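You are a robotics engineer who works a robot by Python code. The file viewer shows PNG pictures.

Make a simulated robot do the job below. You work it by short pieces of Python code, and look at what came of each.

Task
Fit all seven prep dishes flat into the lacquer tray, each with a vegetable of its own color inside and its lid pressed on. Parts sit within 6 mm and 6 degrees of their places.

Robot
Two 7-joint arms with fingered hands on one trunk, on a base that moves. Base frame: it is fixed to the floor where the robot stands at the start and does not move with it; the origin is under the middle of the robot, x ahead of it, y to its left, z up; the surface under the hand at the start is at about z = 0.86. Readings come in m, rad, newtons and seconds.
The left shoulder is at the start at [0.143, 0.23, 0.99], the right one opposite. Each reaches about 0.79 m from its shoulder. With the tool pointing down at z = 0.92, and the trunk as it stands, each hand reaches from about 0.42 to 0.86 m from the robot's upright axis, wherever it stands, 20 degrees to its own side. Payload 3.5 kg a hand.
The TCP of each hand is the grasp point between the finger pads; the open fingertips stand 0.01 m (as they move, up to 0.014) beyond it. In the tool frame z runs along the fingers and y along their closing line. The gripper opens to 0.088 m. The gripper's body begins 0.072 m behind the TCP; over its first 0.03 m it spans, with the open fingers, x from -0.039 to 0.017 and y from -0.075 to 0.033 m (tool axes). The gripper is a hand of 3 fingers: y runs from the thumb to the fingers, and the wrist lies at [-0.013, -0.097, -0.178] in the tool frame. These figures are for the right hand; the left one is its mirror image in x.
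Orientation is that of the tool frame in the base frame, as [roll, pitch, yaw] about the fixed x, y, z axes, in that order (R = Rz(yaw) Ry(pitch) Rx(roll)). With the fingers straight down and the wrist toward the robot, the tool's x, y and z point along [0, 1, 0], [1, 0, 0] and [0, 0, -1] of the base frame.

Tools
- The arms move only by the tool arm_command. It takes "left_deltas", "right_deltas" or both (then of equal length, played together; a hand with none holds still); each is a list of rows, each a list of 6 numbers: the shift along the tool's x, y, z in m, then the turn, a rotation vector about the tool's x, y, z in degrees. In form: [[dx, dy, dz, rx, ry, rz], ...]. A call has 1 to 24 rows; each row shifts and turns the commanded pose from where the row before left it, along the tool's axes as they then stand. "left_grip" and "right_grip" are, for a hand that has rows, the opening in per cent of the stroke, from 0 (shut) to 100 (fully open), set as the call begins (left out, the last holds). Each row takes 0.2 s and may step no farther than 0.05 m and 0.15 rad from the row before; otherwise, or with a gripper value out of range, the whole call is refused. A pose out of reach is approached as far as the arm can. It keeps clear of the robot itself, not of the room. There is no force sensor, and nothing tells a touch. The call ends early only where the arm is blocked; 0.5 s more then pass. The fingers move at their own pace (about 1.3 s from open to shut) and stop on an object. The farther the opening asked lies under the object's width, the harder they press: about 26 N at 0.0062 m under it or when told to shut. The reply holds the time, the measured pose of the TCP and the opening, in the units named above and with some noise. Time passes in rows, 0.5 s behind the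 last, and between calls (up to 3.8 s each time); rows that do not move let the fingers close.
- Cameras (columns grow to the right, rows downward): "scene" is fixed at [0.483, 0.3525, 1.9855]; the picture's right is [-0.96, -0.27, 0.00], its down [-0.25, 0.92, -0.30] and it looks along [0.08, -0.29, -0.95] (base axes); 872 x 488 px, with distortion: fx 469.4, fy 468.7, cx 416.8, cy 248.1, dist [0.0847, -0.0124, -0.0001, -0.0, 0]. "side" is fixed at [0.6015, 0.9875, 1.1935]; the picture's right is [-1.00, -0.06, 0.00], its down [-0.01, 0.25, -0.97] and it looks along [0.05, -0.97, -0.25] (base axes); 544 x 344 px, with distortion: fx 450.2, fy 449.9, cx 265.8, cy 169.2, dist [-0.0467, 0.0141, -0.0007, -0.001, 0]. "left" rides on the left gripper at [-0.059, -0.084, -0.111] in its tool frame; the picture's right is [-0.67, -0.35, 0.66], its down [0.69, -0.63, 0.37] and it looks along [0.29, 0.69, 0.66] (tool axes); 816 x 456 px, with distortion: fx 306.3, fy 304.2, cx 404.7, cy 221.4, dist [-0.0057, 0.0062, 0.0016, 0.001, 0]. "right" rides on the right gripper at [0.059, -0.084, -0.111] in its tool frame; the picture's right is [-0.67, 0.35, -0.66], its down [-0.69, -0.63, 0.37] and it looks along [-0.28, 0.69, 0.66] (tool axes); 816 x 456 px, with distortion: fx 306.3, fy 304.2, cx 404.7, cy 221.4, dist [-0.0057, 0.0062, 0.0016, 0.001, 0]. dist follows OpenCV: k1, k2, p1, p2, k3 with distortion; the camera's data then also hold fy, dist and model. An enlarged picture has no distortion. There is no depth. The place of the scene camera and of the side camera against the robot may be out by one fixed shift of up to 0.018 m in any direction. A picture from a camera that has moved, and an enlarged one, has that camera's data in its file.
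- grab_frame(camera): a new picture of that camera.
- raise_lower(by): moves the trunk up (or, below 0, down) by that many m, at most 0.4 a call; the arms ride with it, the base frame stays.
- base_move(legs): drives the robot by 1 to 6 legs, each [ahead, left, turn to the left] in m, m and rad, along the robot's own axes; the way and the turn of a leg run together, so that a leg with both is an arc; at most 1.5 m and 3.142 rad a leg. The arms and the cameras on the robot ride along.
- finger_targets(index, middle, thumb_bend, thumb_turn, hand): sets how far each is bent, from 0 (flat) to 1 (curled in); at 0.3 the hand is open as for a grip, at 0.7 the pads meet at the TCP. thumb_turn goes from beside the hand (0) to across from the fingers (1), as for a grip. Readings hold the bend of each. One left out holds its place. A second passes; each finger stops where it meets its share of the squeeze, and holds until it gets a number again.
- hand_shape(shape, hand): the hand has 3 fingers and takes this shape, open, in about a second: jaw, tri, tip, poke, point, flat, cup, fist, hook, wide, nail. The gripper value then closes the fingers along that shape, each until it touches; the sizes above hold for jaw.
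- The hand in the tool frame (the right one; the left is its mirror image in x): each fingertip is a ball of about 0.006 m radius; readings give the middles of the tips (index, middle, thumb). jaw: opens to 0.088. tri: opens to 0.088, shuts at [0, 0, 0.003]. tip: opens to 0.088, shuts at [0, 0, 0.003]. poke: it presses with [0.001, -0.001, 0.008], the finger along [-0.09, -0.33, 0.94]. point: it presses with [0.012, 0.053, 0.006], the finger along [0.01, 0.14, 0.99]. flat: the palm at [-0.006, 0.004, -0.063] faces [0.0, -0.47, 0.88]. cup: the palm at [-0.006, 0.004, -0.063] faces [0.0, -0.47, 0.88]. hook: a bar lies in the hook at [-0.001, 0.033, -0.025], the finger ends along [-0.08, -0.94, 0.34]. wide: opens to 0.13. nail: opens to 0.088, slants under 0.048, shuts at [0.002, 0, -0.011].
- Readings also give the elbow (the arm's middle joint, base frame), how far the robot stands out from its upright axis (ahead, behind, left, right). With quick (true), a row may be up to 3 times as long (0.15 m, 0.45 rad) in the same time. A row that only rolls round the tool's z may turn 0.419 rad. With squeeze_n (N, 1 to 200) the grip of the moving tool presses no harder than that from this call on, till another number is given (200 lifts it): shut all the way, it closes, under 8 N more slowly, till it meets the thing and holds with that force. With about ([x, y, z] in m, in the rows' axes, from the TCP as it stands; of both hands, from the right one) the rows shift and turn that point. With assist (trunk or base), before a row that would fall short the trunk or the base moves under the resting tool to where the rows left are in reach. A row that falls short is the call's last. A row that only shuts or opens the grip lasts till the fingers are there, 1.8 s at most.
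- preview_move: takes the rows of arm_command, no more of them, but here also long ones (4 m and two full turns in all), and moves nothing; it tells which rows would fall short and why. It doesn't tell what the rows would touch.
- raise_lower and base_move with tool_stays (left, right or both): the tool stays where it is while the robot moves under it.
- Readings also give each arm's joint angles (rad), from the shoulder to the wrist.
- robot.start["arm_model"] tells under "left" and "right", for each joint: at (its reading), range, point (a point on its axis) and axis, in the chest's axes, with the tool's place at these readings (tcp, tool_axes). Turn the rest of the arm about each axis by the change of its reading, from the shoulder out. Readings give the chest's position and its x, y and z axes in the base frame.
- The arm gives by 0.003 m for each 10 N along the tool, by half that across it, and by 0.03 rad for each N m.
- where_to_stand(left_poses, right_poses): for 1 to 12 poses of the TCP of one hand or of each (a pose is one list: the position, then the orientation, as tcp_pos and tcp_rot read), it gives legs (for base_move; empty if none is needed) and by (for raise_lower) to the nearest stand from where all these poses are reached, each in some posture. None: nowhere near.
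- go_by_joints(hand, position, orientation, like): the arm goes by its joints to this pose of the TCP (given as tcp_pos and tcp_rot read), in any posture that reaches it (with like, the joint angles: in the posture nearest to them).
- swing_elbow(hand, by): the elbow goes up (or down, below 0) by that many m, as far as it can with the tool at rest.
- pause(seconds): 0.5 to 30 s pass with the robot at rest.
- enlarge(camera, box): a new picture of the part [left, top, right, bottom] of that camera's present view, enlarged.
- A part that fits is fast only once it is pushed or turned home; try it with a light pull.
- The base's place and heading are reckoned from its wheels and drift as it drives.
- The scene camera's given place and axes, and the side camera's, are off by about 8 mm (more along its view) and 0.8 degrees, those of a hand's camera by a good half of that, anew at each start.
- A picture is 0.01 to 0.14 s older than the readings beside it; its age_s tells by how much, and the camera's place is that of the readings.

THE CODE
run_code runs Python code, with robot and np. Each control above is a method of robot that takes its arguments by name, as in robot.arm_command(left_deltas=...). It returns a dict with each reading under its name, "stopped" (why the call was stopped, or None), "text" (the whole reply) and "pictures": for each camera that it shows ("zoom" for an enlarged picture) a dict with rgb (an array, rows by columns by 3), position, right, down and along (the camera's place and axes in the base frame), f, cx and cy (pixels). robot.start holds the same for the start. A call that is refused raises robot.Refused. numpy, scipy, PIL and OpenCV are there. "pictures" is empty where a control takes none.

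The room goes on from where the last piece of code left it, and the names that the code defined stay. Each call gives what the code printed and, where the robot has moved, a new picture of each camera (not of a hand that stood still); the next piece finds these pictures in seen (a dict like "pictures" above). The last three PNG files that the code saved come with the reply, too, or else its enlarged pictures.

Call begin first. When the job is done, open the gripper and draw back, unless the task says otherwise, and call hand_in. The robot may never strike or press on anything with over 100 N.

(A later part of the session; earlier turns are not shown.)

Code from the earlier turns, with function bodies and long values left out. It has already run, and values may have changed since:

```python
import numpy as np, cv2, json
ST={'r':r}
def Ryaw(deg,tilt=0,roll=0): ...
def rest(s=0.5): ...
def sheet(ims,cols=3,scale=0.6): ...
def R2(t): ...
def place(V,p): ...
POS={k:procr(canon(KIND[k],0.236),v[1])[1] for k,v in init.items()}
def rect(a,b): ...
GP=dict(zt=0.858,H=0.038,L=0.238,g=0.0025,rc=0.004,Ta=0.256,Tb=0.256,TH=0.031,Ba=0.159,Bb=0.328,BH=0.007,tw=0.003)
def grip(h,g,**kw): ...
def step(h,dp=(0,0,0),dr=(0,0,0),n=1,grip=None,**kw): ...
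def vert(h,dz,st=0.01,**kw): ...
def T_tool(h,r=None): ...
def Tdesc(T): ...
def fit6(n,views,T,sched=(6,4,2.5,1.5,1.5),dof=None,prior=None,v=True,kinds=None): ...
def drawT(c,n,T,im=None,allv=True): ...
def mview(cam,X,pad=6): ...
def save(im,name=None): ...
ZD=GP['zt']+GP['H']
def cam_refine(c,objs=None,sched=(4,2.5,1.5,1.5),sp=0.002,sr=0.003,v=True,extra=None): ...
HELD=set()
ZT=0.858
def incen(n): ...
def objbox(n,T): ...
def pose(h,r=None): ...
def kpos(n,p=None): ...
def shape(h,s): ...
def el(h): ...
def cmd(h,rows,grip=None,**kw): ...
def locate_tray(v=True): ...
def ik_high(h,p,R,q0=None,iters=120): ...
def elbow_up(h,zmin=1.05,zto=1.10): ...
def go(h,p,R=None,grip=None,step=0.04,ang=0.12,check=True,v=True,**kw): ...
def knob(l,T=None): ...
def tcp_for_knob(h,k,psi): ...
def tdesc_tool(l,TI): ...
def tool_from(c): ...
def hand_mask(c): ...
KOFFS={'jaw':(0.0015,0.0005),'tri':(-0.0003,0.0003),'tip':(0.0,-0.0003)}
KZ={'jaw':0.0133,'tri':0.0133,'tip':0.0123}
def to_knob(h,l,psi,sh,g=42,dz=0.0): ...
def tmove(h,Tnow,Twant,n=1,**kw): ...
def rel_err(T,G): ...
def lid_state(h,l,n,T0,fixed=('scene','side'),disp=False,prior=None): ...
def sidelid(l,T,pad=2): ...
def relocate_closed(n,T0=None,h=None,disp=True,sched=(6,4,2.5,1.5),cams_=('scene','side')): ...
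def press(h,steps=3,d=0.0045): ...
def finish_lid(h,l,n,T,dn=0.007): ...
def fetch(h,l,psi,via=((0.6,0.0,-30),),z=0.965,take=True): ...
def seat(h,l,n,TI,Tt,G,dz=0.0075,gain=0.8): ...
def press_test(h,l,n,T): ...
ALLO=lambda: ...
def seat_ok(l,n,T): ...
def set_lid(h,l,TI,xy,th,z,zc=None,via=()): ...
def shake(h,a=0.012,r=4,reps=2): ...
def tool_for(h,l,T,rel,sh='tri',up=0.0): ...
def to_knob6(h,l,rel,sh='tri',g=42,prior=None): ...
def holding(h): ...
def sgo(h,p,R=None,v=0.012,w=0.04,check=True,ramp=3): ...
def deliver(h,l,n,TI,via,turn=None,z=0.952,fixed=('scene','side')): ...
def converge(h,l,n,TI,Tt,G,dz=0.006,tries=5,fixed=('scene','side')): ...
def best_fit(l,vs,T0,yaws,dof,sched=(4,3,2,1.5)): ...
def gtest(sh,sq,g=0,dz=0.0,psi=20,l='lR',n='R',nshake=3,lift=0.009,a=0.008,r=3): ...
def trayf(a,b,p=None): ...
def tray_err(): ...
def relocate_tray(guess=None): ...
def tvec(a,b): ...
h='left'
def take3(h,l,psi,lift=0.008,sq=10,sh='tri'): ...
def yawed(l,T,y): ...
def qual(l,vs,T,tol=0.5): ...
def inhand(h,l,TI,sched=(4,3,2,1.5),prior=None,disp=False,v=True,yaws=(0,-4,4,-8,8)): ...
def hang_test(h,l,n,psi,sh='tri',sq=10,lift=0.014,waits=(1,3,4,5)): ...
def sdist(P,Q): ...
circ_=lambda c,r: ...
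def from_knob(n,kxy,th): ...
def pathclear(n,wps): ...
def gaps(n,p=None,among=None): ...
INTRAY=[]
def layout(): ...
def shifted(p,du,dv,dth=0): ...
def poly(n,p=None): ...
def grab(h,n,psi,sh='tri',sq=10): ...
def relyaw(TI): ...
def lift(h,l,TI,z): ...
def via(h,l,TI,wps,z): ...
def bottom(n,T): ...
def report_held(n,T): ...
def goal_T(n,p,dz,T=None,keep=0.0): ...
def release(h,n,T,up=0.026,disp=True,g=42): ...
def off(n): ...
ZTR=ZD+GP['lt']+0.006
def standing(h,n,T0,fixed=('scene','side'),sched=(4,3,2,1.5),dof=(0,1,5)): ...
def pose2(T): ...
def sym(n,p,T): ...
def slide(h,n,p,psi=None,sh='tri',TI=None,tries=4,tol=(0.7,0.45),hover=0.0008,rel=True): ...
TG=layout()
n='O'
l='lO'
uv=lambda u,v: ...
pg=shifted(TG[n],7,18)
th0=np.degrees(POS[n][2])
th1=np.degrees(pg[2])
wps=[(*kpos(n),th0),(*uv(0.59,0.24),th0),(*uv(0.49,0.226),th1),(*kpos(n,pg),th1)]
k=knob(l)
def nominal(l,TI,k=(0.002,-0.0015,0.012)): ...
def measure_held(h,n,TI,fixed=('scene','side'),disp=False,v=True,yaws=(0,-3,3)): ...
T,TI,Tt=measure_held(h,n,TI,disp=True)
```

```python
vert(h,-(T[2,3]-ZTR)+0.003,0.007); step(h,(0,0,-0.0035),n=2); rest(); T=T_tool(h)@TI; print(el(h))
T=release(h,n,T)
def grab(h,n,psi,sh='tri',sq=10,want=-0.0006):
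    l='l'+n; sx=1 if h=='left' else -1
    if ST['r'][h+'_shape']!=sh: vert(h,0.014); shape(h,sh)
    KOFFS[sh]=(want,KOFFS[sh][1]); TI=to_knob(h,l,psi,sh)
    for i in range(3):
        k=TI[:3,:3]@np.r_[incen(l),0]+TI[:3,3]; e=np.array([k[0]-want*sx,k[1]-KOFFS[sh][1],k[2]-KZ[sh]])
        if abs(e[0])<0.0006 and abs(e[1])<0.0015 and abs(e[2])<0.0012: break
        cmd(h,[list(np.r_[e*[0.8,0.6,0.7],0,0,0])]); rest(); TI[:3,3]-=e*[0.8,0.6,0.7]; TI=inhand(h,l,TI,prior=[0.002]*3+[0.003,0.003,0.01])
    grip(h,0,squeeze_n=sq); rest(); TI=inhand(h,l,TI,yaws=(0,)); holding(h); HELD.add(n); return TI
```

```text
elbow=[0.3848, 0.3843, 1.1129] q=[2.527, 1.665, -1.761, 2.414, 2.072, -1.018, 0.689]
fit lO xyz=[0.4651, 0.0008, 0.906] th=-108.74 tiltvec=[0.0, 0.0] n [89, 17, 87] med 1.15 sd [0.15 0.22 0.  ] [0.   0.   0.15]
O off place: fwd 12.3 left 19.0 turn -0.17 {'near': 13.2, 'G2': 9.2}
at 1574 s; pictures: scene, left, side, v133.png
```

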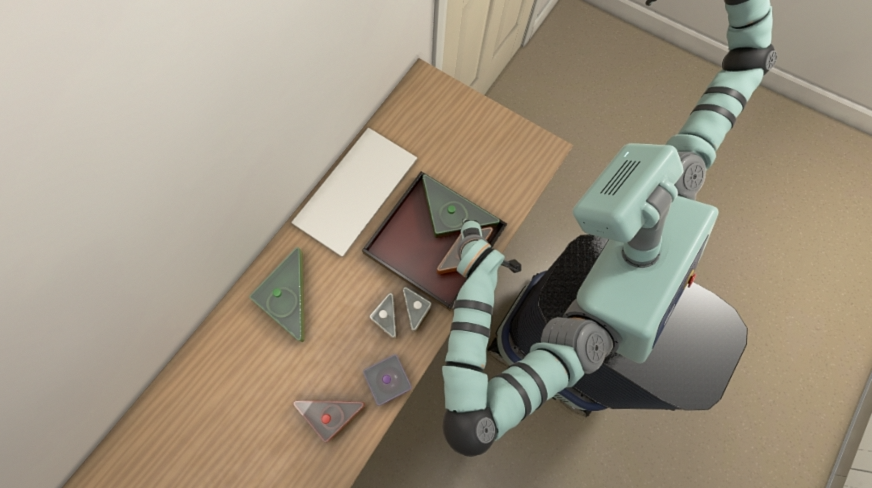

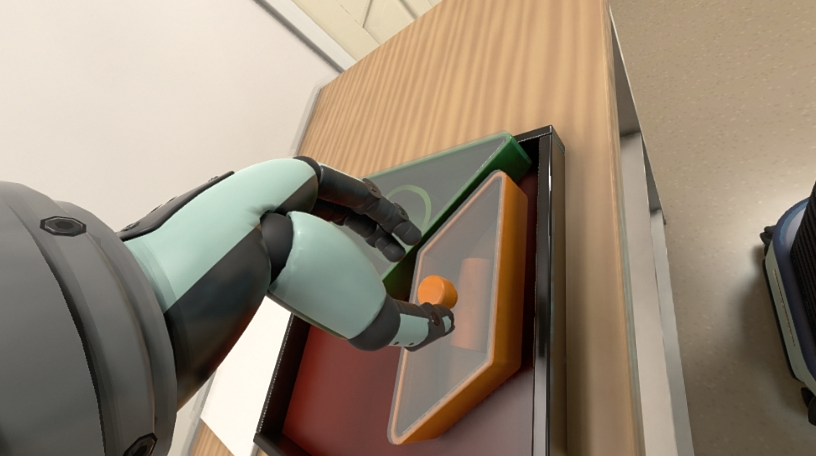

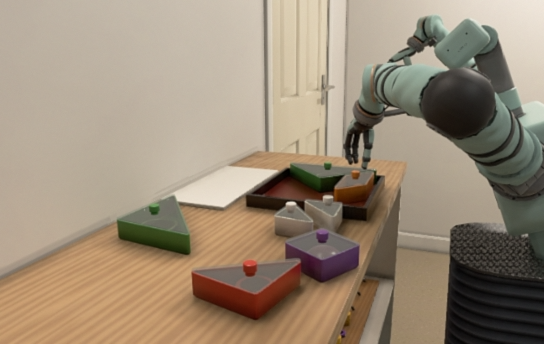

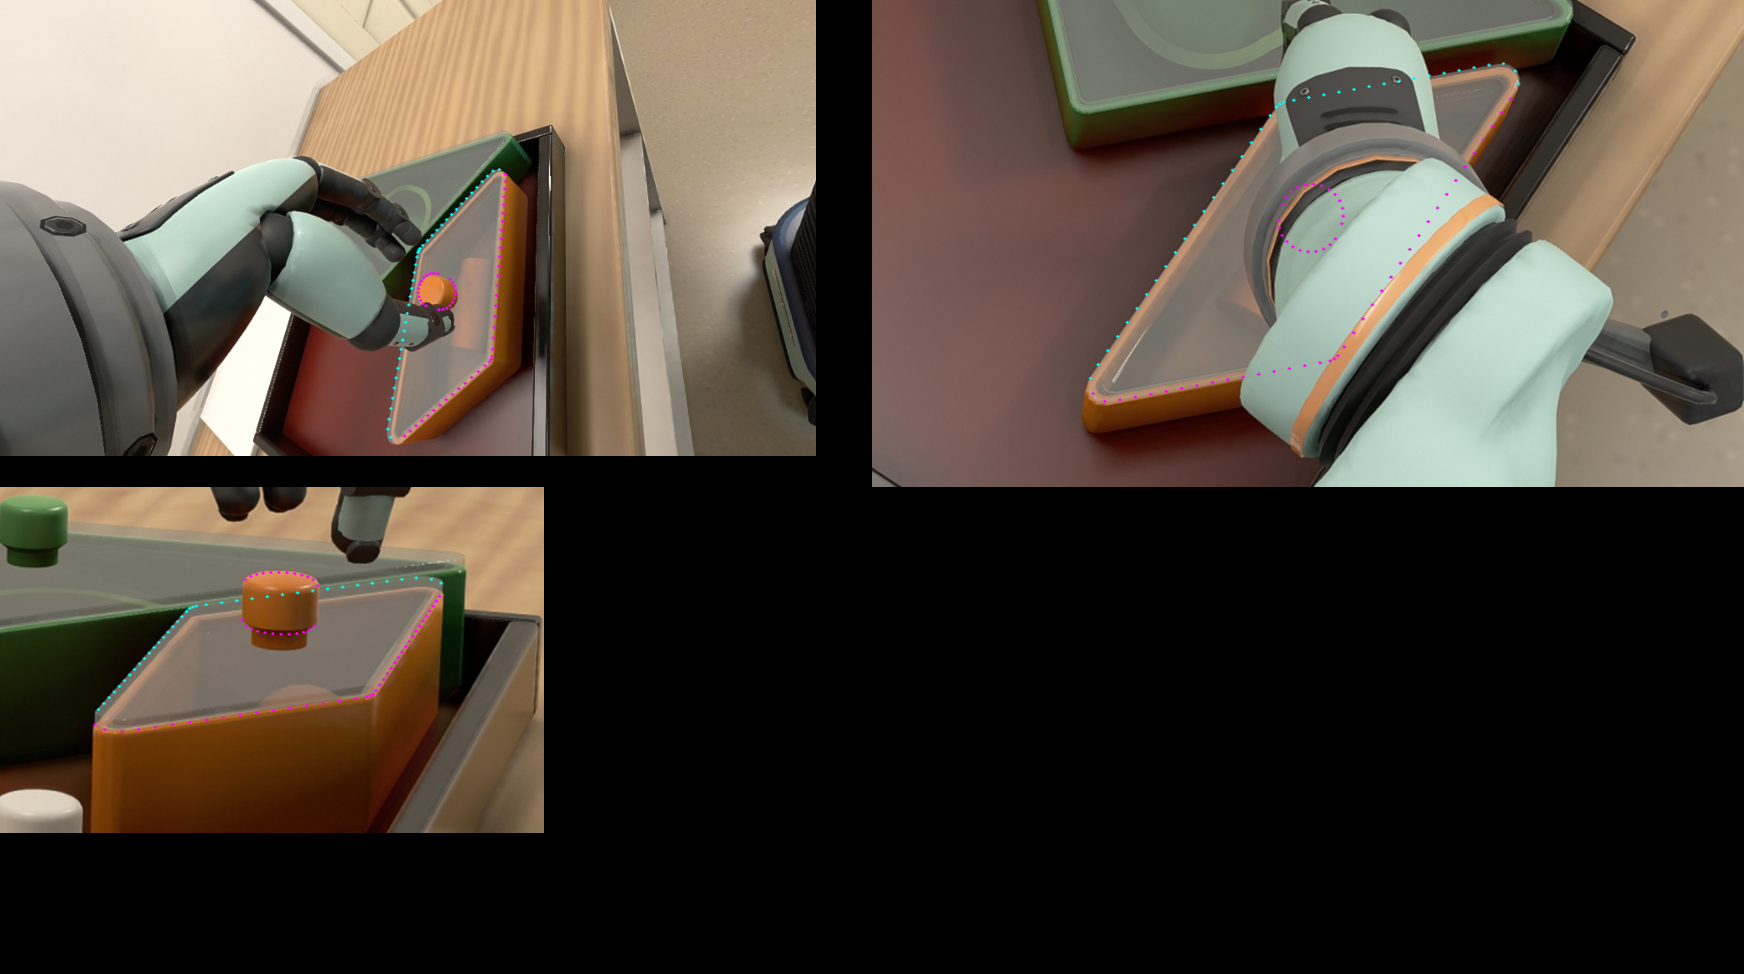

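```python
k=knob(l); go(h,[*tcp_for_knob(h,k,-85),0.95],-85,step=0.02,ang=0.07); elbow_up(h,1.08,1.11)
print(gaps(n,shifted(TG[n],-0.5,-1.5)))
T=slide(h,n,shifted(TG[n],-0.5,-1.5),-85); print(el(h))
vert(h,0.04,0.012); go(h,[0.66,0.14,0.99],-30,step=0.03,ang=0.08); rest()
def survey(names=None,disp=True):
    locate_tray(v=False); globals()['TG']=layout(); print('tray',np.round(POS['T'][:2],4),round(np.degrees(POS['T'][2]),2))
    for k_ in names or INTRAY: relocate_closed(k_,None,None,disp=False,sched=(4,2.5,1.5))
    for k_ in names or INTRAY: off(k_)
    if disp:
        X=np.c_[place(rect(0.27,0.27),POS['T']),np.full(4,0.9)]; c=mview('scene',X,2); im=c['rgb'].copy()
        save(cv2.resize(im,None,fx=2,fy=2,interpolation=cv2.INTER_CUBIC))
survey()
```

```text
t=1575.3 left p=[0.4656, -0.0, 0.9487] yaw=-85.33 zt=[-0.004, -0.001, -1.0] w=0.0364 stop=None err [0.2, 0.1, -1.3] [-0.05, 0.23, -0.33] elbow z 1.1139
{'near': np.float64(0.6), 'right': np.float64(9.4), 'G2': np.float64(3.8)}
last correction [ 0.5 -0.2  1. ]
    knob base in tool [-1.2, -1.8, 12.2] normal tilt(deg) [0.35, 0.16] yaw -24.04 q 78 0 [[-6.3, 24.3], [6.9, 24.3], [-0.7, -25.5]] 0.0364
    knob base in tool [-0.3, -0.7, 11.3] normal tilt(deg) [0.36, 0.18] yaw -24.03 q 75 0 [[-6.3, 24.3], [6.9, 24.3], [-0.7, -25.5]] 0.0364
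    knob base in tool [-0.0, -1.3, 11.4] normal tilt(deg) [0.72, 0.56] yaw -23.74 q 61 0 [[-6.6, 10.4], [7.2, 13.9], [-0.6, -13.9]] 0.0135
  slide 0 err [12.7 21.4] 0.22 z 0.5 tilt [-1.   0.7] {'near': 13.2, 'G2': 9.8}
  slide 1 err [1.1 2.6] 0.79 z 1.0 tilt [-0.4  0.3] {'near': 1.4, 'right': 11.7, 'G2': 4.2}
  slide 2 err [0.2 1.2] -0.63 z 1.1 tilt [-0.2  0.2] {'near': 0.1, 'right': 10.8, 'G2': 4.5}
  slide 3 err [-0.1 -1.4] -0.55 z 1.0 tilt [-0.4  0.2] {'near': -0.1, 'right': 8.2, 'G2': 2.9}
  slide 4 err [0.5 0.6] -1.18 z 1.1 tilt [-0.4  0.3] {'near': -0.3, 'right': 10.5, 'G2': 3.9}
fit lO xyz=[0.4476, -0.0154, 0.906] th=-110.20 tiltvec=[0.0, 0.0] n [74, 14, 79] med 0.73 sd [0.13 0.22 0.  ] [0.   0.   0.14]
O off place: fwd 0.9 left -2.0 turn -1.64 {'near': -0.1, 'right': 9.6, 'G2': 2.6}
elbow=[0.3937, 0.373, 1.1206] q=[2.489, 1.614, -1.66, 2.32, 2.367, -1.04, 0.297]
t=1599.3 left p=[0.659, 0.1407, 0.9905] yaw=-29.98 zt=[0.001, -0.001, -1.0] w=0.0369 stop=None err [-1.0, 0.7, 0.5] [-0.05, -0.08, 0.02] elbow z 1.1061
tray [ 0.5429 -0.0135] -18.58
fit lG2 xyz=[0.5184, -0.091, 0.906] th=-18.40 tiltvec=[0.0, 0.0] n [128, 118] med 0.88 sd [0.13 0.1  0.  ] [0.   0.   0.09]
fit lO xyz=[0.4469, -0.0164, 0.906] th=-109.92 tiltvec=[0.0, 0.0] n [99, 81] med 0.52 sd [0.1  0.14 0.  ] [0.   0.   0.13]
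G2 off place: fwd 1.5 left -0.7 turn 0.19 {'far': 9.8, 'near': 13.0, 'right': 0.3, 'O': 2.0}
O off place: fwd 0.6 left -3.1 turn -1.34 {'near': 0.0, 'right': 8.4, 'G2': 2.0}
at 1600 s; pictures: scene, left, side, v134.png
```

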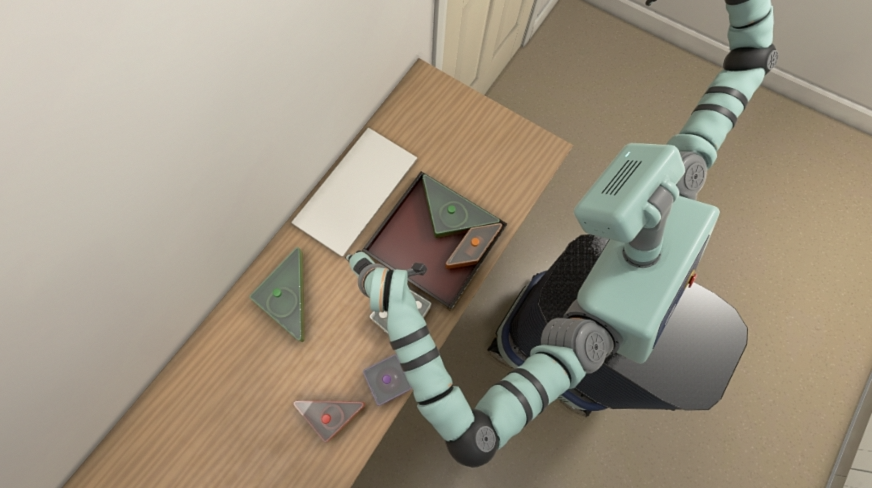

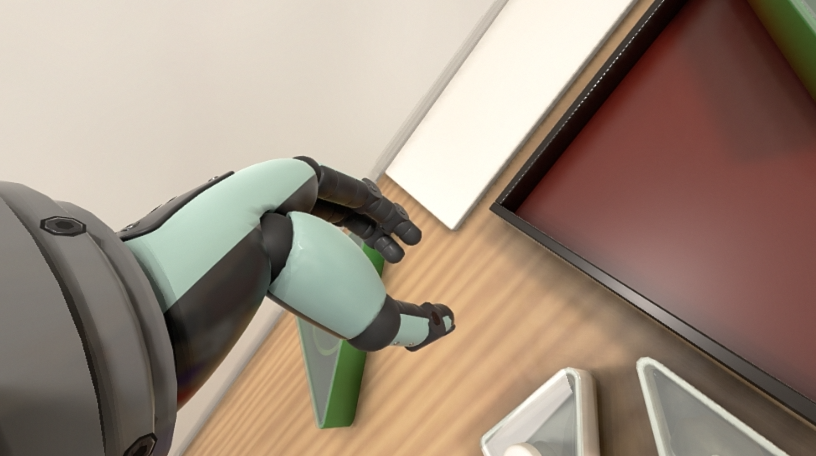

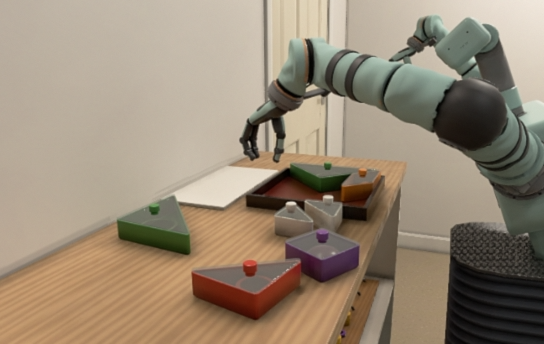

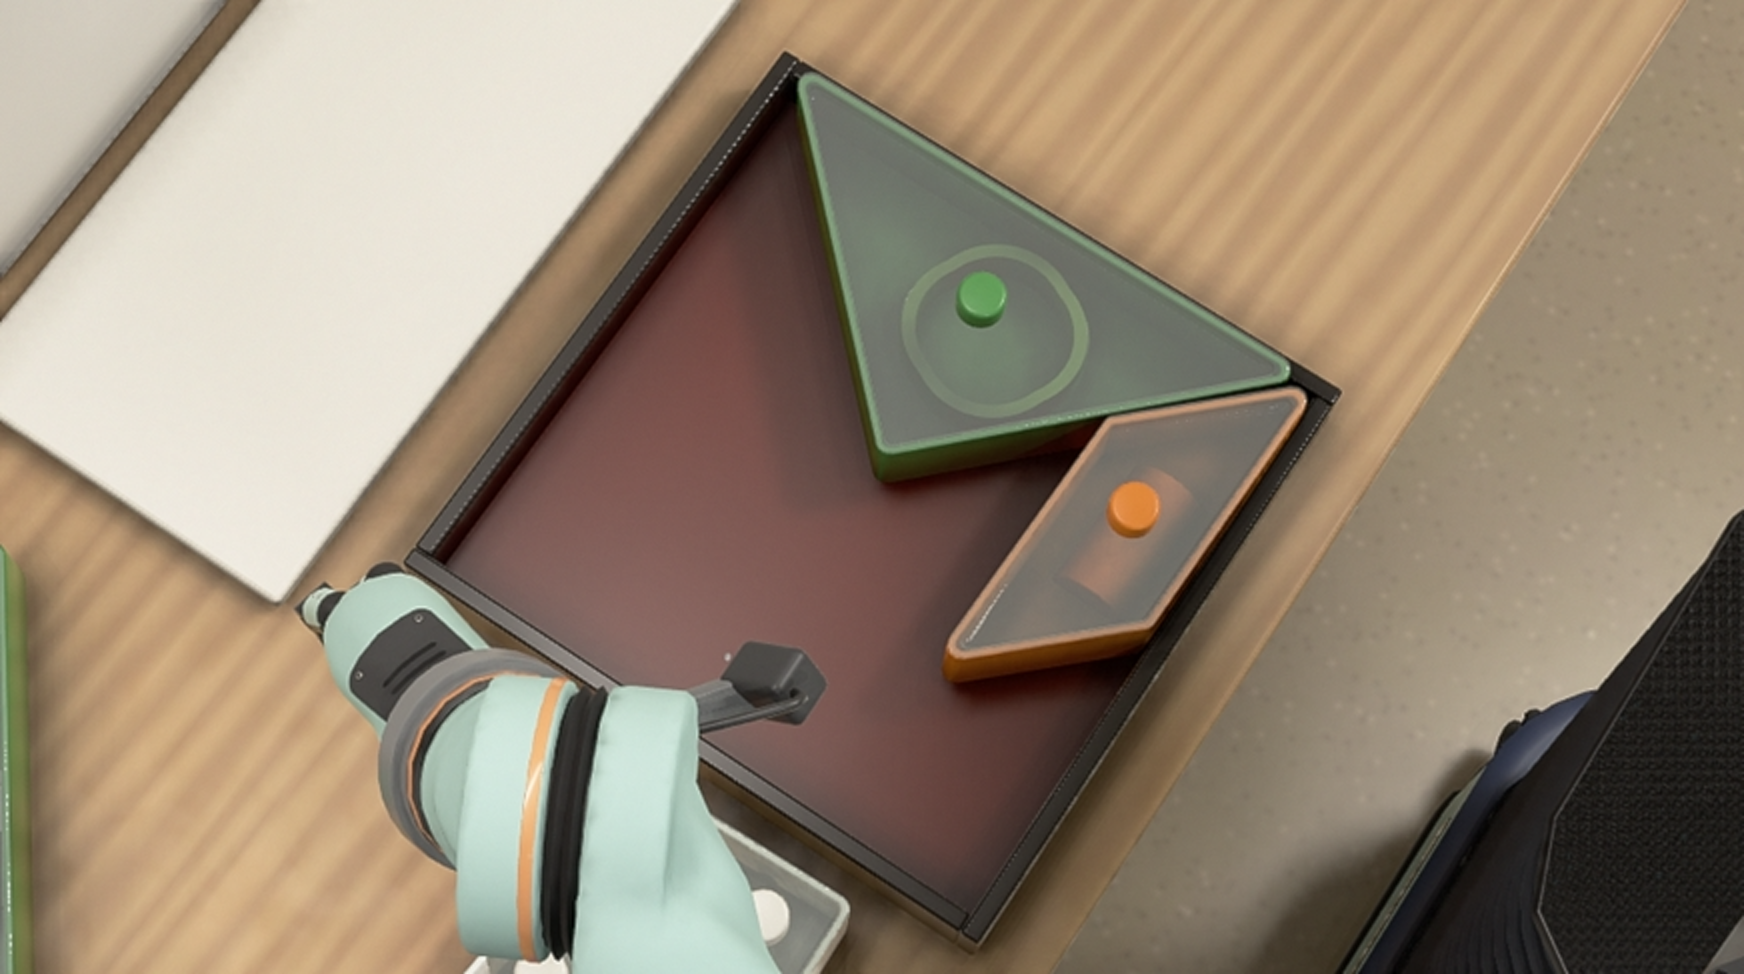

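```python
n='G1'; l='lG1'; relocate_closed(n,None,None,disp=False); th0=np.degrees(POS[n][2])
wps=[(*kpos(n),th0),(0.80,0.235,th0+25),(0.785,0.22,th0+70),(0.765,0.195,th0+100)]; pathclear(n,wps)
for w in wps: e,E,q=ik_high(h,np.r_[w[:2],0.915],w[2]-th0-10); print(np.round(w,3),round(e,4),np.round(E,3),np.round(q,2))
k=knob(l); go(h,[*tcp_for_knob(h,k,-10),0.96],-10,step=0.025,ang=0.07); print(el(h))
TI=grab(h,n,-10); vert(h,0.004,0.002); z=pose(h)[0][2]
TI=via(h,l,TI,wps[1:],z)
def table_release(h,n,TI,dn):
    vert(h,-dn,0.003); rest(); T=T_tool(h)@TI; grip(h,42); vert(h,0.026,0.008); rest(); HELD.discard(n); POS[n]=pose2(T)
    return relocate_closed(n,T,h,sched=(10,7,5,3,2,1.5))
T=table_release(h,n,TI,0.0045); print(el(h))
```

```text
fit lG1 xyz=[0.8472, 0.2193, 0.9] th=-68.97 tiltvec=[0.0, 0.0] n [128, 81] med 0.55 sd [0.09 0.13 0.  ] [0.   0.   0.08]
[  0.856   0.223 -68.973] -> [  0.8     0.235 -43.973] {}
[  0.8     0.235 -43.973] -> [0.785 0.22  1.027] {}
[0.785 0.22  1.027] -> [ 0.765  0.195 31.027] {}
[  0.856   0.223 -68.973] 0.0 [0.476 0.257 1.096] [ 2.3   1.14 -2.44  0.68  2.8  -0.98  0.14]
[  0.8     0.235 -43.973] 0.0 [0.435 0.32  1.12 ] [ 2.47  1.39 -2.27  1.24  1.96 -1.12  1.19]
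[0.785 0.22  1.027] 0.0 [0.464 0.258 1.121] [ 2.4   1.17 -2.24  1.09  2.12 -1.71  2.17]
[ 0.765  0.195 31.027] 0.0 [0.479 0.183 1.117] [ 2.4   0.9  -2.5   0.81  2.65 -2.01  2.63]
t=1603.2 left p=[0.8588, 0.221, 0.9619] yaw=-10.10 zt=[0.003, 0.002, -1.0] w=0.0369 stop=None err [1.6, -2.2, 1.9] [0.14, -0.18, -0.1] elbow z 1.0815
elbow=[0.4801, 0.2677, 1.0815] q=[2.176, 1.19, -1.778, 0.562, 2.33, -1.29, 0.312]
last correction [-0.  -0.1  0.6]
    knob base in tool [-1.3, -0.6, 11.2] normal tilt(deg) [0.19, -0.03] yaw -58.96 q 80 0 [[-7.0, 23.7], [7.3, 23.9], [0.0, -24.9]] 0.0373
    knob base in tool [-0.5, -1.3, 11.6] normal tilt(deg) [0.19, -0.06] yaw -58.93 q 79 0 [[-7.0, 23.7], [7.0, 24.8], [0.0, -24.9]] 0.0368
    knob base in tool [-0.4, -1.2, 12.0] normal tilt(deg) [0.19, -0.33] yaw -58.72 q 68 0 [[-7.4, 10.8], [7.0, 12.8], [-0.7, -13.1]] 0.0134
    knob base in tool [0.5, -0.9, 11.8] normal tilt(deg) [1.6, 0.28] yaw -56.46 q 68 0 [[-6.7, 10.5], [8.2, 13.1], [0.4, -11.9]] 0.0124
    knob base in tool [0.3, -0.4, 11.9] normal tilt(deg) [1.17, 0.78] yaw -58.59 q 67 0 [[-7.0, 9.4], [8.2, 13.1], [0.5, -11.5]] 0.0125
    knob base in tool [0.5, -0.8, 11.9] normal tilt(deg) [0.5, -0.16] yaw -57.92 q 66 0 [[-8.0, 8.3], [8.2, 13.1], [0.3, -11.5]] 0.0126
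fit lG1 xyz=[0.7651, 0.1861, 0.9] th=31.74 tiltvec=[0.0, 0.0] n [71, 72, 88] med 0.87 sd [0.15 0.13 0.  ] [0.   0.   0.12]
elbow=[0.481, 0.2112, 1.1119] q=[2.363, 1.005, -2.182, 0.853, 2.519, -2.243, 2.789]
at 1629 s; pictures: scene, left, side, v135.png
```

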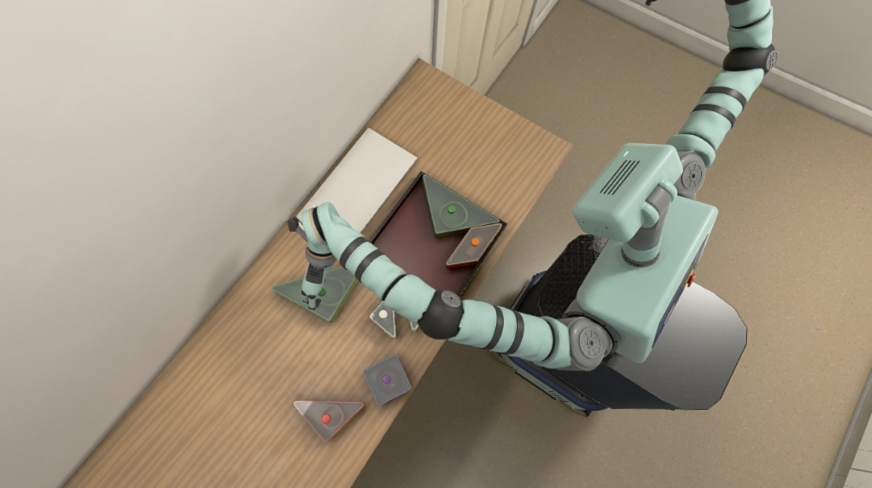

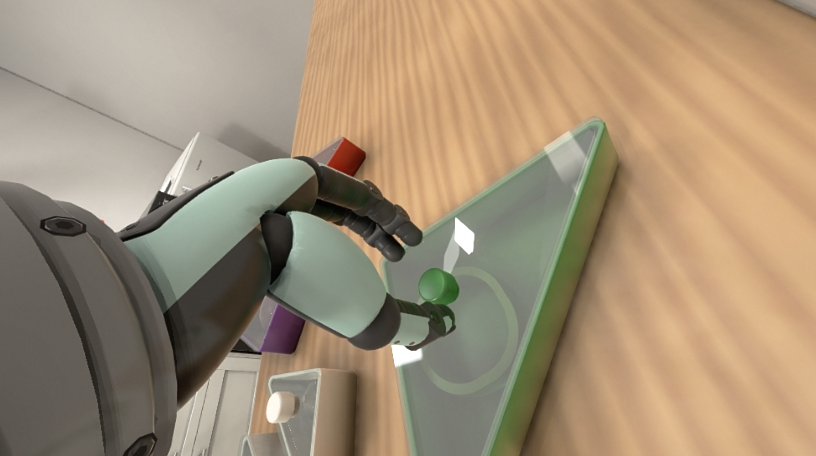

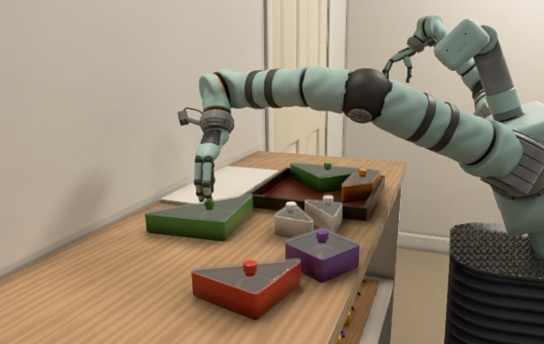

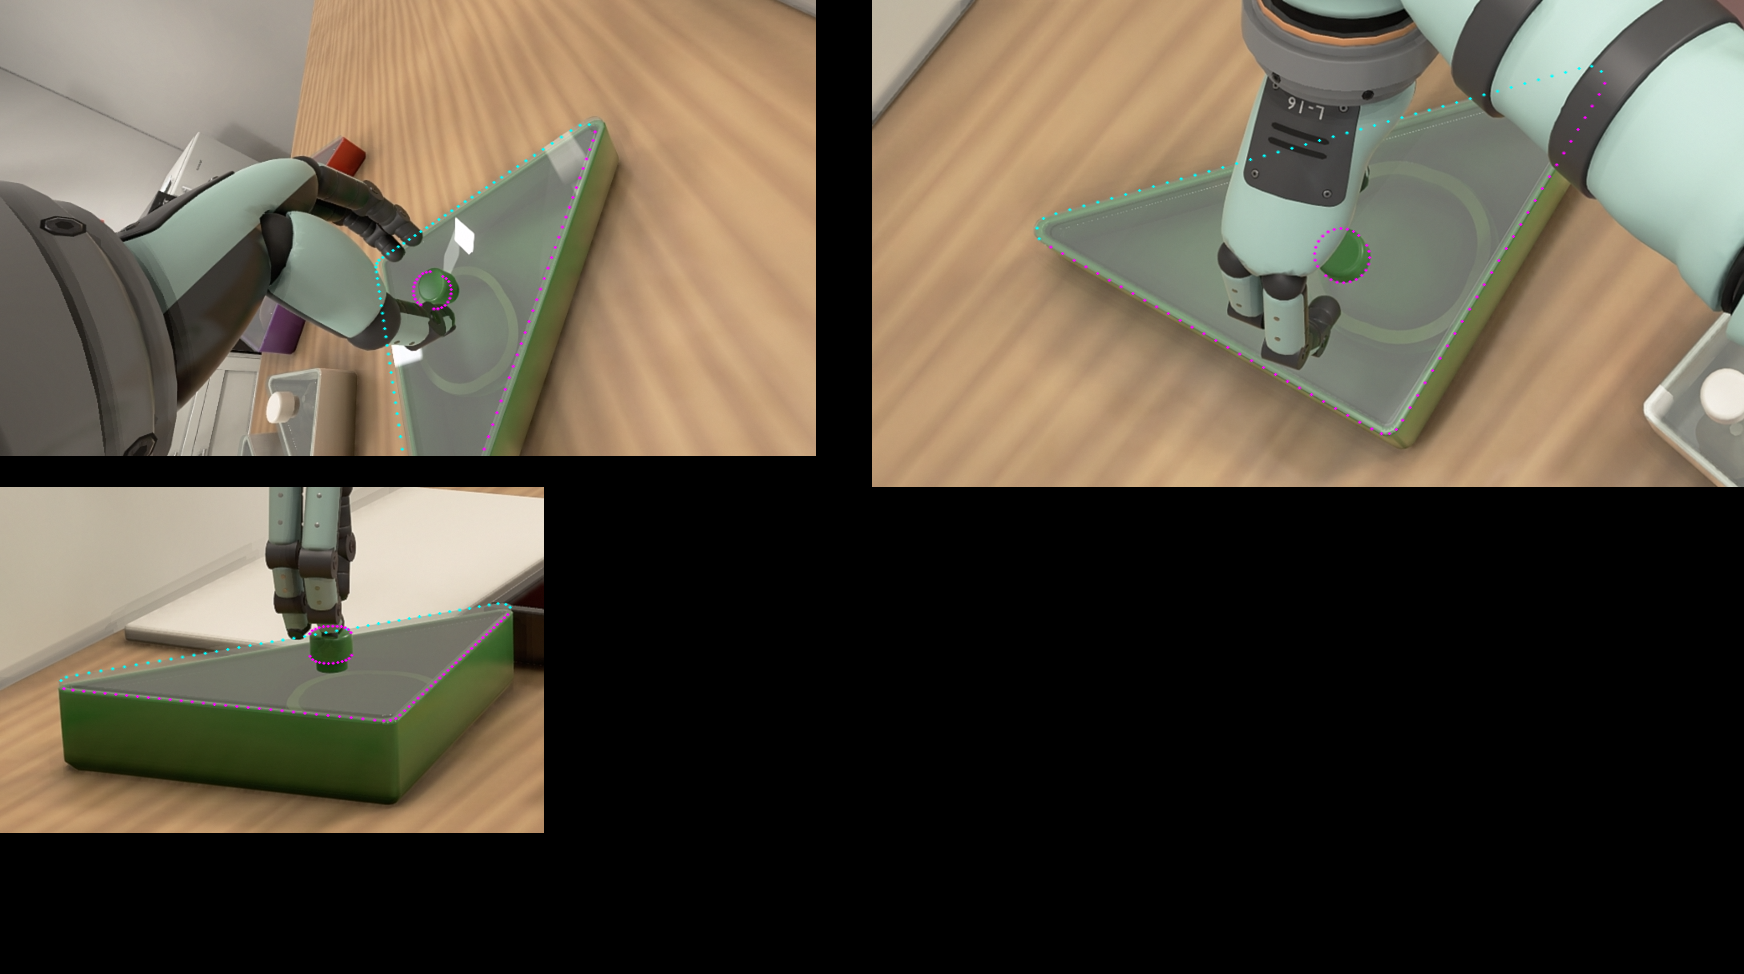

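```python
vert(h,0.025,0.012); k=knob(l)
go(h,[*k[:2],0.965],20,step=0.03,ang=0.09,v=False); go(h,[*tcp_for_knob(h,k,-68),0.96],-68,step=0.03,ang=0.08); elbow_up(h,1.07,1.10); print(el(h))
T=relocate_closed(n,None,h,disp=False); th0=np.degrees(POS[n][2])
pg=shifted(TG[n],-4.5,5.5); pa=shifted(TG[n],-2,20); print(gaps(n,pg),gaps(n,pa)); th1=np.degrees(pg[2])
wps=[(*kpos(n),th0),(0.71,0.085,58),(*kpos(n,pa),th1)]; pathclear(n,wps)
TI=grab(h,n,-68); print(el(h)); vert(h,0.015,0.003); rest(1.0); TI=inhand(h,l,TI,sched=(7,5,3,2,1.5),yaws=(0,),disp=True)
```

```text
t=1641.1 left p=[0.7623, 0.1923, 0.9611] yaw=-68.08 zt=[-0.0, -0.002, -1.0] w=0.0357 stop=None err [1.4, -1.2, 1.1] [-0.11, 0.02, -0.08] elbow z 1.0649
  elbow 1.065 -> 1.071
elbow=[0.455, 0.3212, 1.0707] q=[2.075, 1.395, -1.497, 0.827, 2.812, -1.698, -0.433]
fit lG1 xyz=[0.7647, 0.1865, 0.9] th=32.05 tiltvec=[0.0, 0.0] n [117, 51, 100] med 0.53 sd [0.11 0.1  0.  ] [0.   0.   0.09]
{'far': np.float64(5.8), 'left': np.float64(5.9), 'right': np.float64(16.9), 'G2': np.float64(3.1)} {'far': np.float64(3.3), 'left': np.float64(-8.6), 'G2': np.float64(15.2)}
[ 0.76   0.195 32.051] -> [ 0.71   0.085 58.   ] {}
[ 0.71   0.085 58.   ] -> [ 6.1500e-01 -1.7000e-02  7.1419e+01] {'G2': 15}
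last correction [ 0.5 -0.4  0.4]
    knob base in tool [-0.6, -1.0, 11.5] normal tilt(deg) [-0.31, 0.07] yaw 99.84 q 93 0 [[-7.1, 24.1], [7.0, 24.6], [0.2, -25.9]] 0.0369
    knob base in tool [-0.7, -2.3, 12.1] normal tilt(deg) [-0.79, -0.6] yaw 99.76 q 83 0 [[-8.1, 9.0], [6.8, 12.3], [0.1, -15.3]] 0.0097
elbow=[0.4527, 0.3454, 1.042] q=[1.85, 1.449, -1.286, 0.977, 2.677, -1.58, -0.452]
    knob base in tool [-0.3, -2.2, 12.1] normal tilt(deg) [-2.04, -3.4] yaw 102.15 q 81 0 [[-6.7, 10.3], [6.8, 12.3], [0.2, -12.5]] 0.0107
at 1652 s; pictures: scene, left, side, v136.png
```

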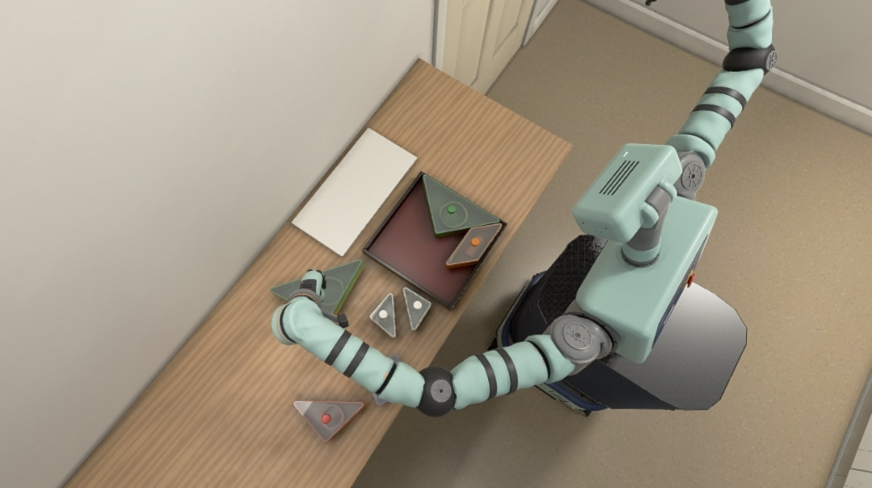

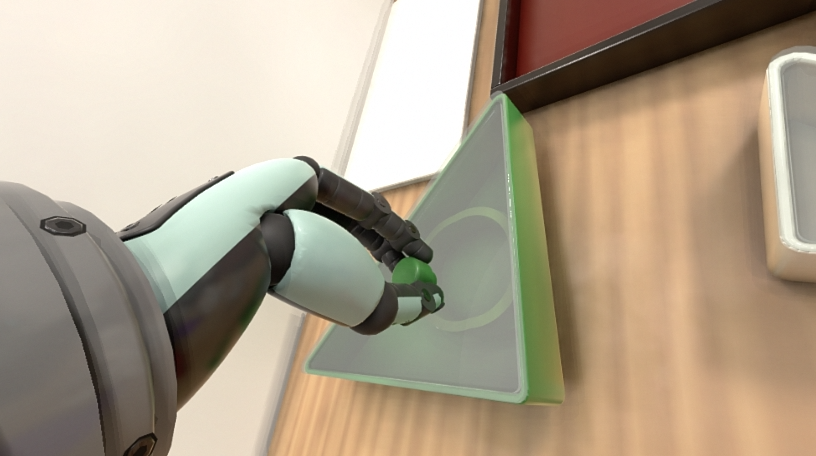

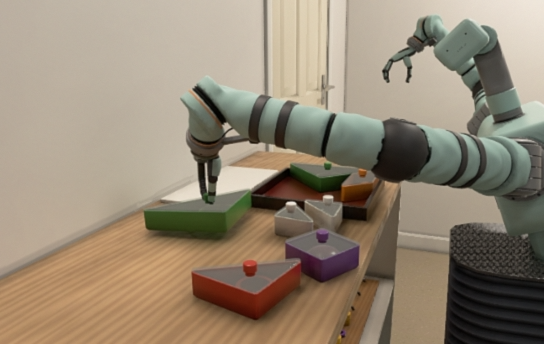

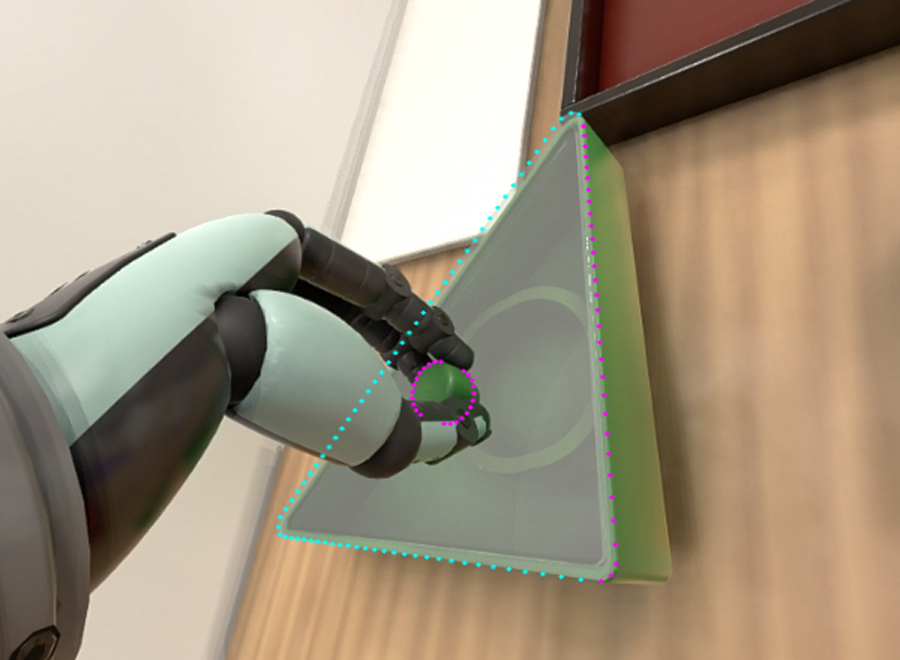

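```python
sgo(h,np.r_[pose(h)[0][:2],0.961],None,v=0.012,ramp=2)
TI=via(h,l,TI,wps[1:],0.961)
T,TI,Tt=measure_held(h,n,TI,disp=True); report_held(n,T); print(el(h))
```

```text
knob base in tool [0.4, -2.6, 13.7] normal tilt(deg) [-0.22, -5.91] yaw 101.25 q 54 0 [[-7.3, 9.2], [7.7, 11.4], [0.2, -12.5]] 0.0114
    knob base in tool [1.1, -2.3, 15.2] normal tilt(deg) [-0.01, -5.77] yaw 102.03 q 53 0 [[-8.1, 8.6], [7.7, 11.4], [0.2, -12.5]] 0.0111
  held xyz=[0.6235, -0.0182, 0.9493] th=72.30 tiltvec=[1.31, 3.63] [178, 176, 176, 177] 
      knob base in tool [0.7, -2.3, 12.8] normal tilt(deg) [-0.61, -3.67] yaw 102.08 0.0111
   bottom z 0.9045..0.9125 gaps(bottom) {'far': 5.3, 'left': -10.4, 'G2': 13.5} gaps(top) {'far': 2.4, 'left': -10.3, 'G2': 15.4}
elbow=[0.4479, 0.3171, 1.101] q=[2.196, 1.384, -1.372, 1.918, 1.941, -1.501, 1.33]
at 1661 s; pictures: scene, left, side, v137.png
```

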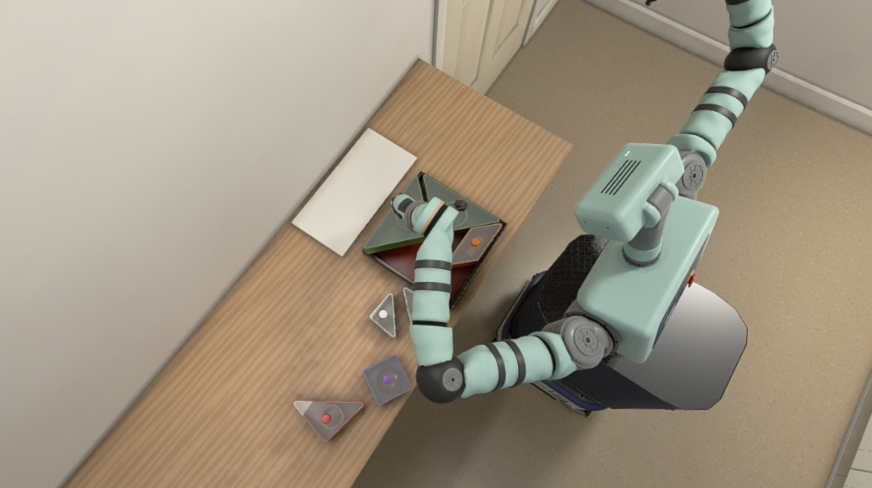

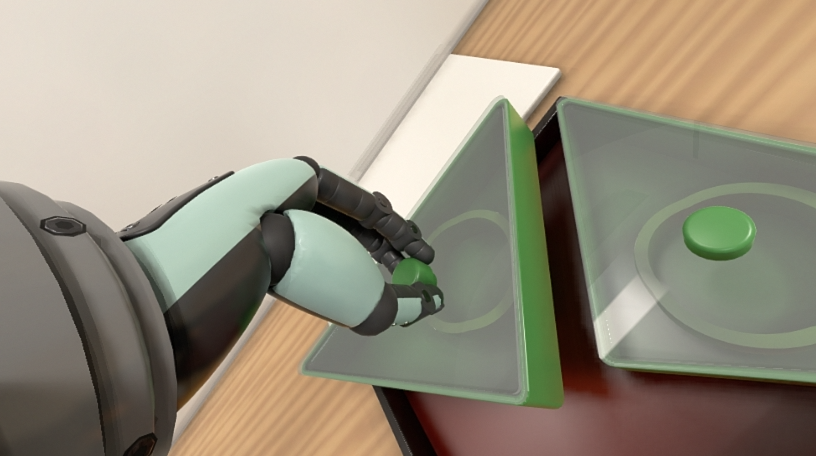

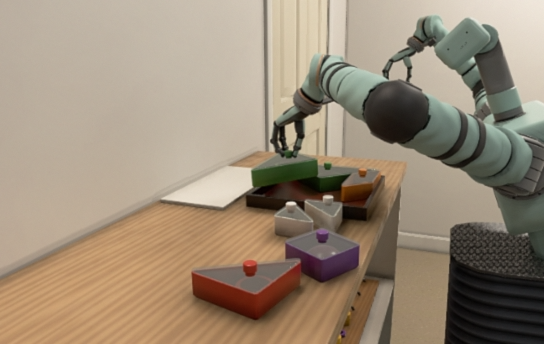

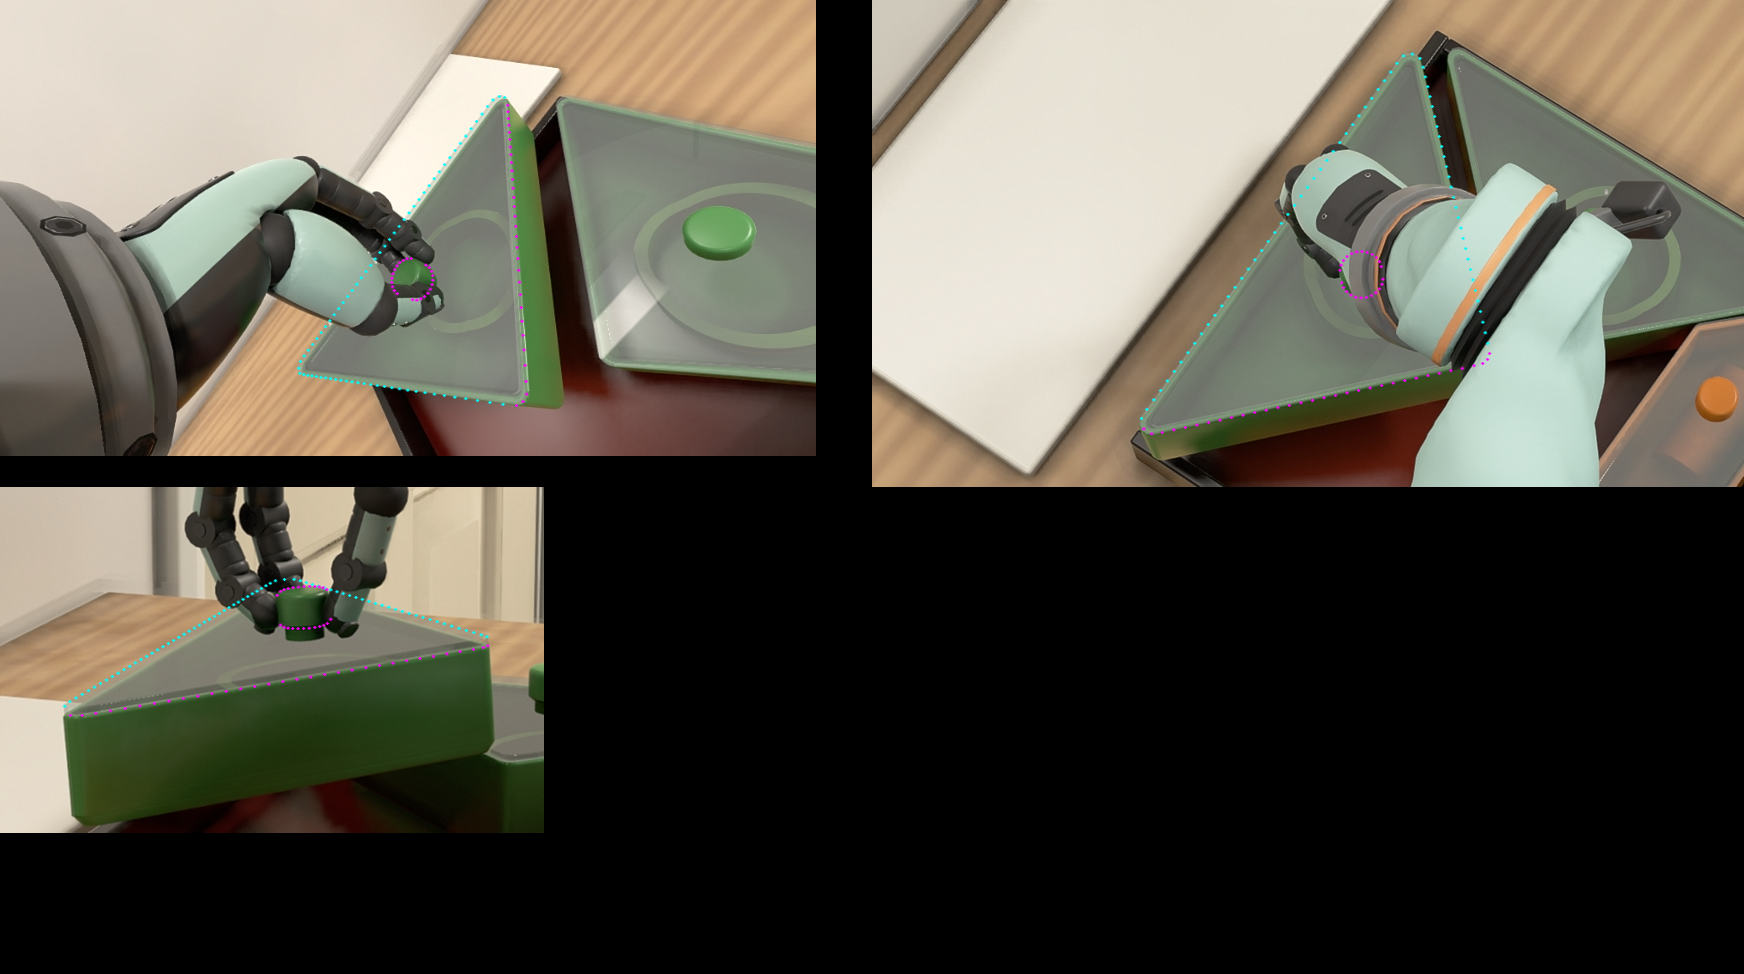

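```python
def botpose(T): return np.r_[(T[:3,3]-T[:3,2]*(ZD+GP['lt']-ZT))[:2],np.arctan2(T[1,0],T[0,0])]
def to_goal(h,n,p,dz,T,TI,Tt,rows=3,keep=0.0):
    G=goal_T(n,sym(n,p,T),dz,T,keep); tmove(h,Tt,G@np.linalg.inv(TI),rows); holding(h); return G
def insert(h,n,pg,dz,T,TI,Tt,thr=2.0,tries=4):
    for i in range(tries):
        to_goal(h,n,pg,dz,T,TI,Tt,max(3,int(np.linalg.norm(T[:2,3]-pg[:2])/0.004))); T,TI,Tt=measure_held(h,n,TI,yaws=(0,)); report_held(n,T)
        if min(gaps(n,botpose(T)).values())>=thr: break
    else: return False,T,TI,Tt
    d=T[2,3]-ZTR; vert(h,-min(d-0.006,0.022),0.004); holding(h); T,TI,Tt=measure_held(h,n,TI,yaws=(0,)); report_held(n,T)
    if np.degrees(np.arccos(T[2,2]))>4 or min(gaps(n,botpose(T)).values())<-1.5: return False,T,TI,Tt
    return True,T,TI,Tt
G=to_goal(h,n,pa,0.032,T,TI,Tt,4); T,TI,Tt=measure_held(h,n,TI,yaws=(0,)); report_held(n,T)
okk,T,TI,Tt=insert(h,n,pg,0.030,T,TI,Tt)
print(okk)
if okk:
    G=to_goal(h,n,pg,-0.0003,T,TI,Tt,3); rest(); T=release(h,n,G)
```

```text
held xyz=[0.6243, -0.0197, 0.9375] th=74.21 tiltvec=[-0.15, 0.26] [145, 145] 
      knob base in tool [0.4, -2.4, 13.0] normal tilt(deg) [-0.98, -4.01] yaw 105.07 0.0111
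   bottom z 0.8949..0.8958 gaps(bottom) {'far': -2.0, 'left': -10.0, 'G2': 14.0} gaps(top) {'far': -2.2, 'left': -10.1, 'G2': 14.2}
  held xyz=[0.6159, -0.0325, 0.9362] th=72.78 tiltvec=[0.05, -0.46] [166, 166] 
      knob base in tool [0.3, -2.6, 13.0] normal tilt(deg) [-0.95, -3.53] yaw 106.21 0.0113
   bottom z 0.8936..0.8948 gaps(bottom) {'far': 3.9, 'left': 5.3, 'right': 17.6, 'G2': 2.0} gaps(top) {'far': 4.2, 'left': 5.5, 'right': 17.5, 'G2': 1.7}
  held xyz=[0.6157, -0.033, 0.913] th=71.00 tiltvec=[0.54, -0.2] [127, 121] 
      knob base in tool [0.6, -2.6, 13.8] normal tilt(deg) [-0.61, -3.96] yaw 104.32 0.0106
   bottom z 0.8699..0.8721 gaps(bottom) {'far': 6.0, 'left': 6.5, 'right': 16.3, 'G2': 1.6} gaps(top) {'far': 6.0, 'left': 7.0, 'right': 15.9, 'G2': 1.3}
True
fit lG1 xyz=[0.616, -0.0323, 0.906] th=70.78 tiltvec=[0.0, 0.0] n [111, 62, 75] med 0.79 sd [0.13 0.15 0.  ] [0.  0.  0.1]
G1 off place: fwd -5.3 left 5.4 turn -0.64 {'far': 5.5, 'left': 6.4, 'right': 16.5, 'G2': 1.4}
at 1672 s; pictures: scene, left, side, v138.png
```

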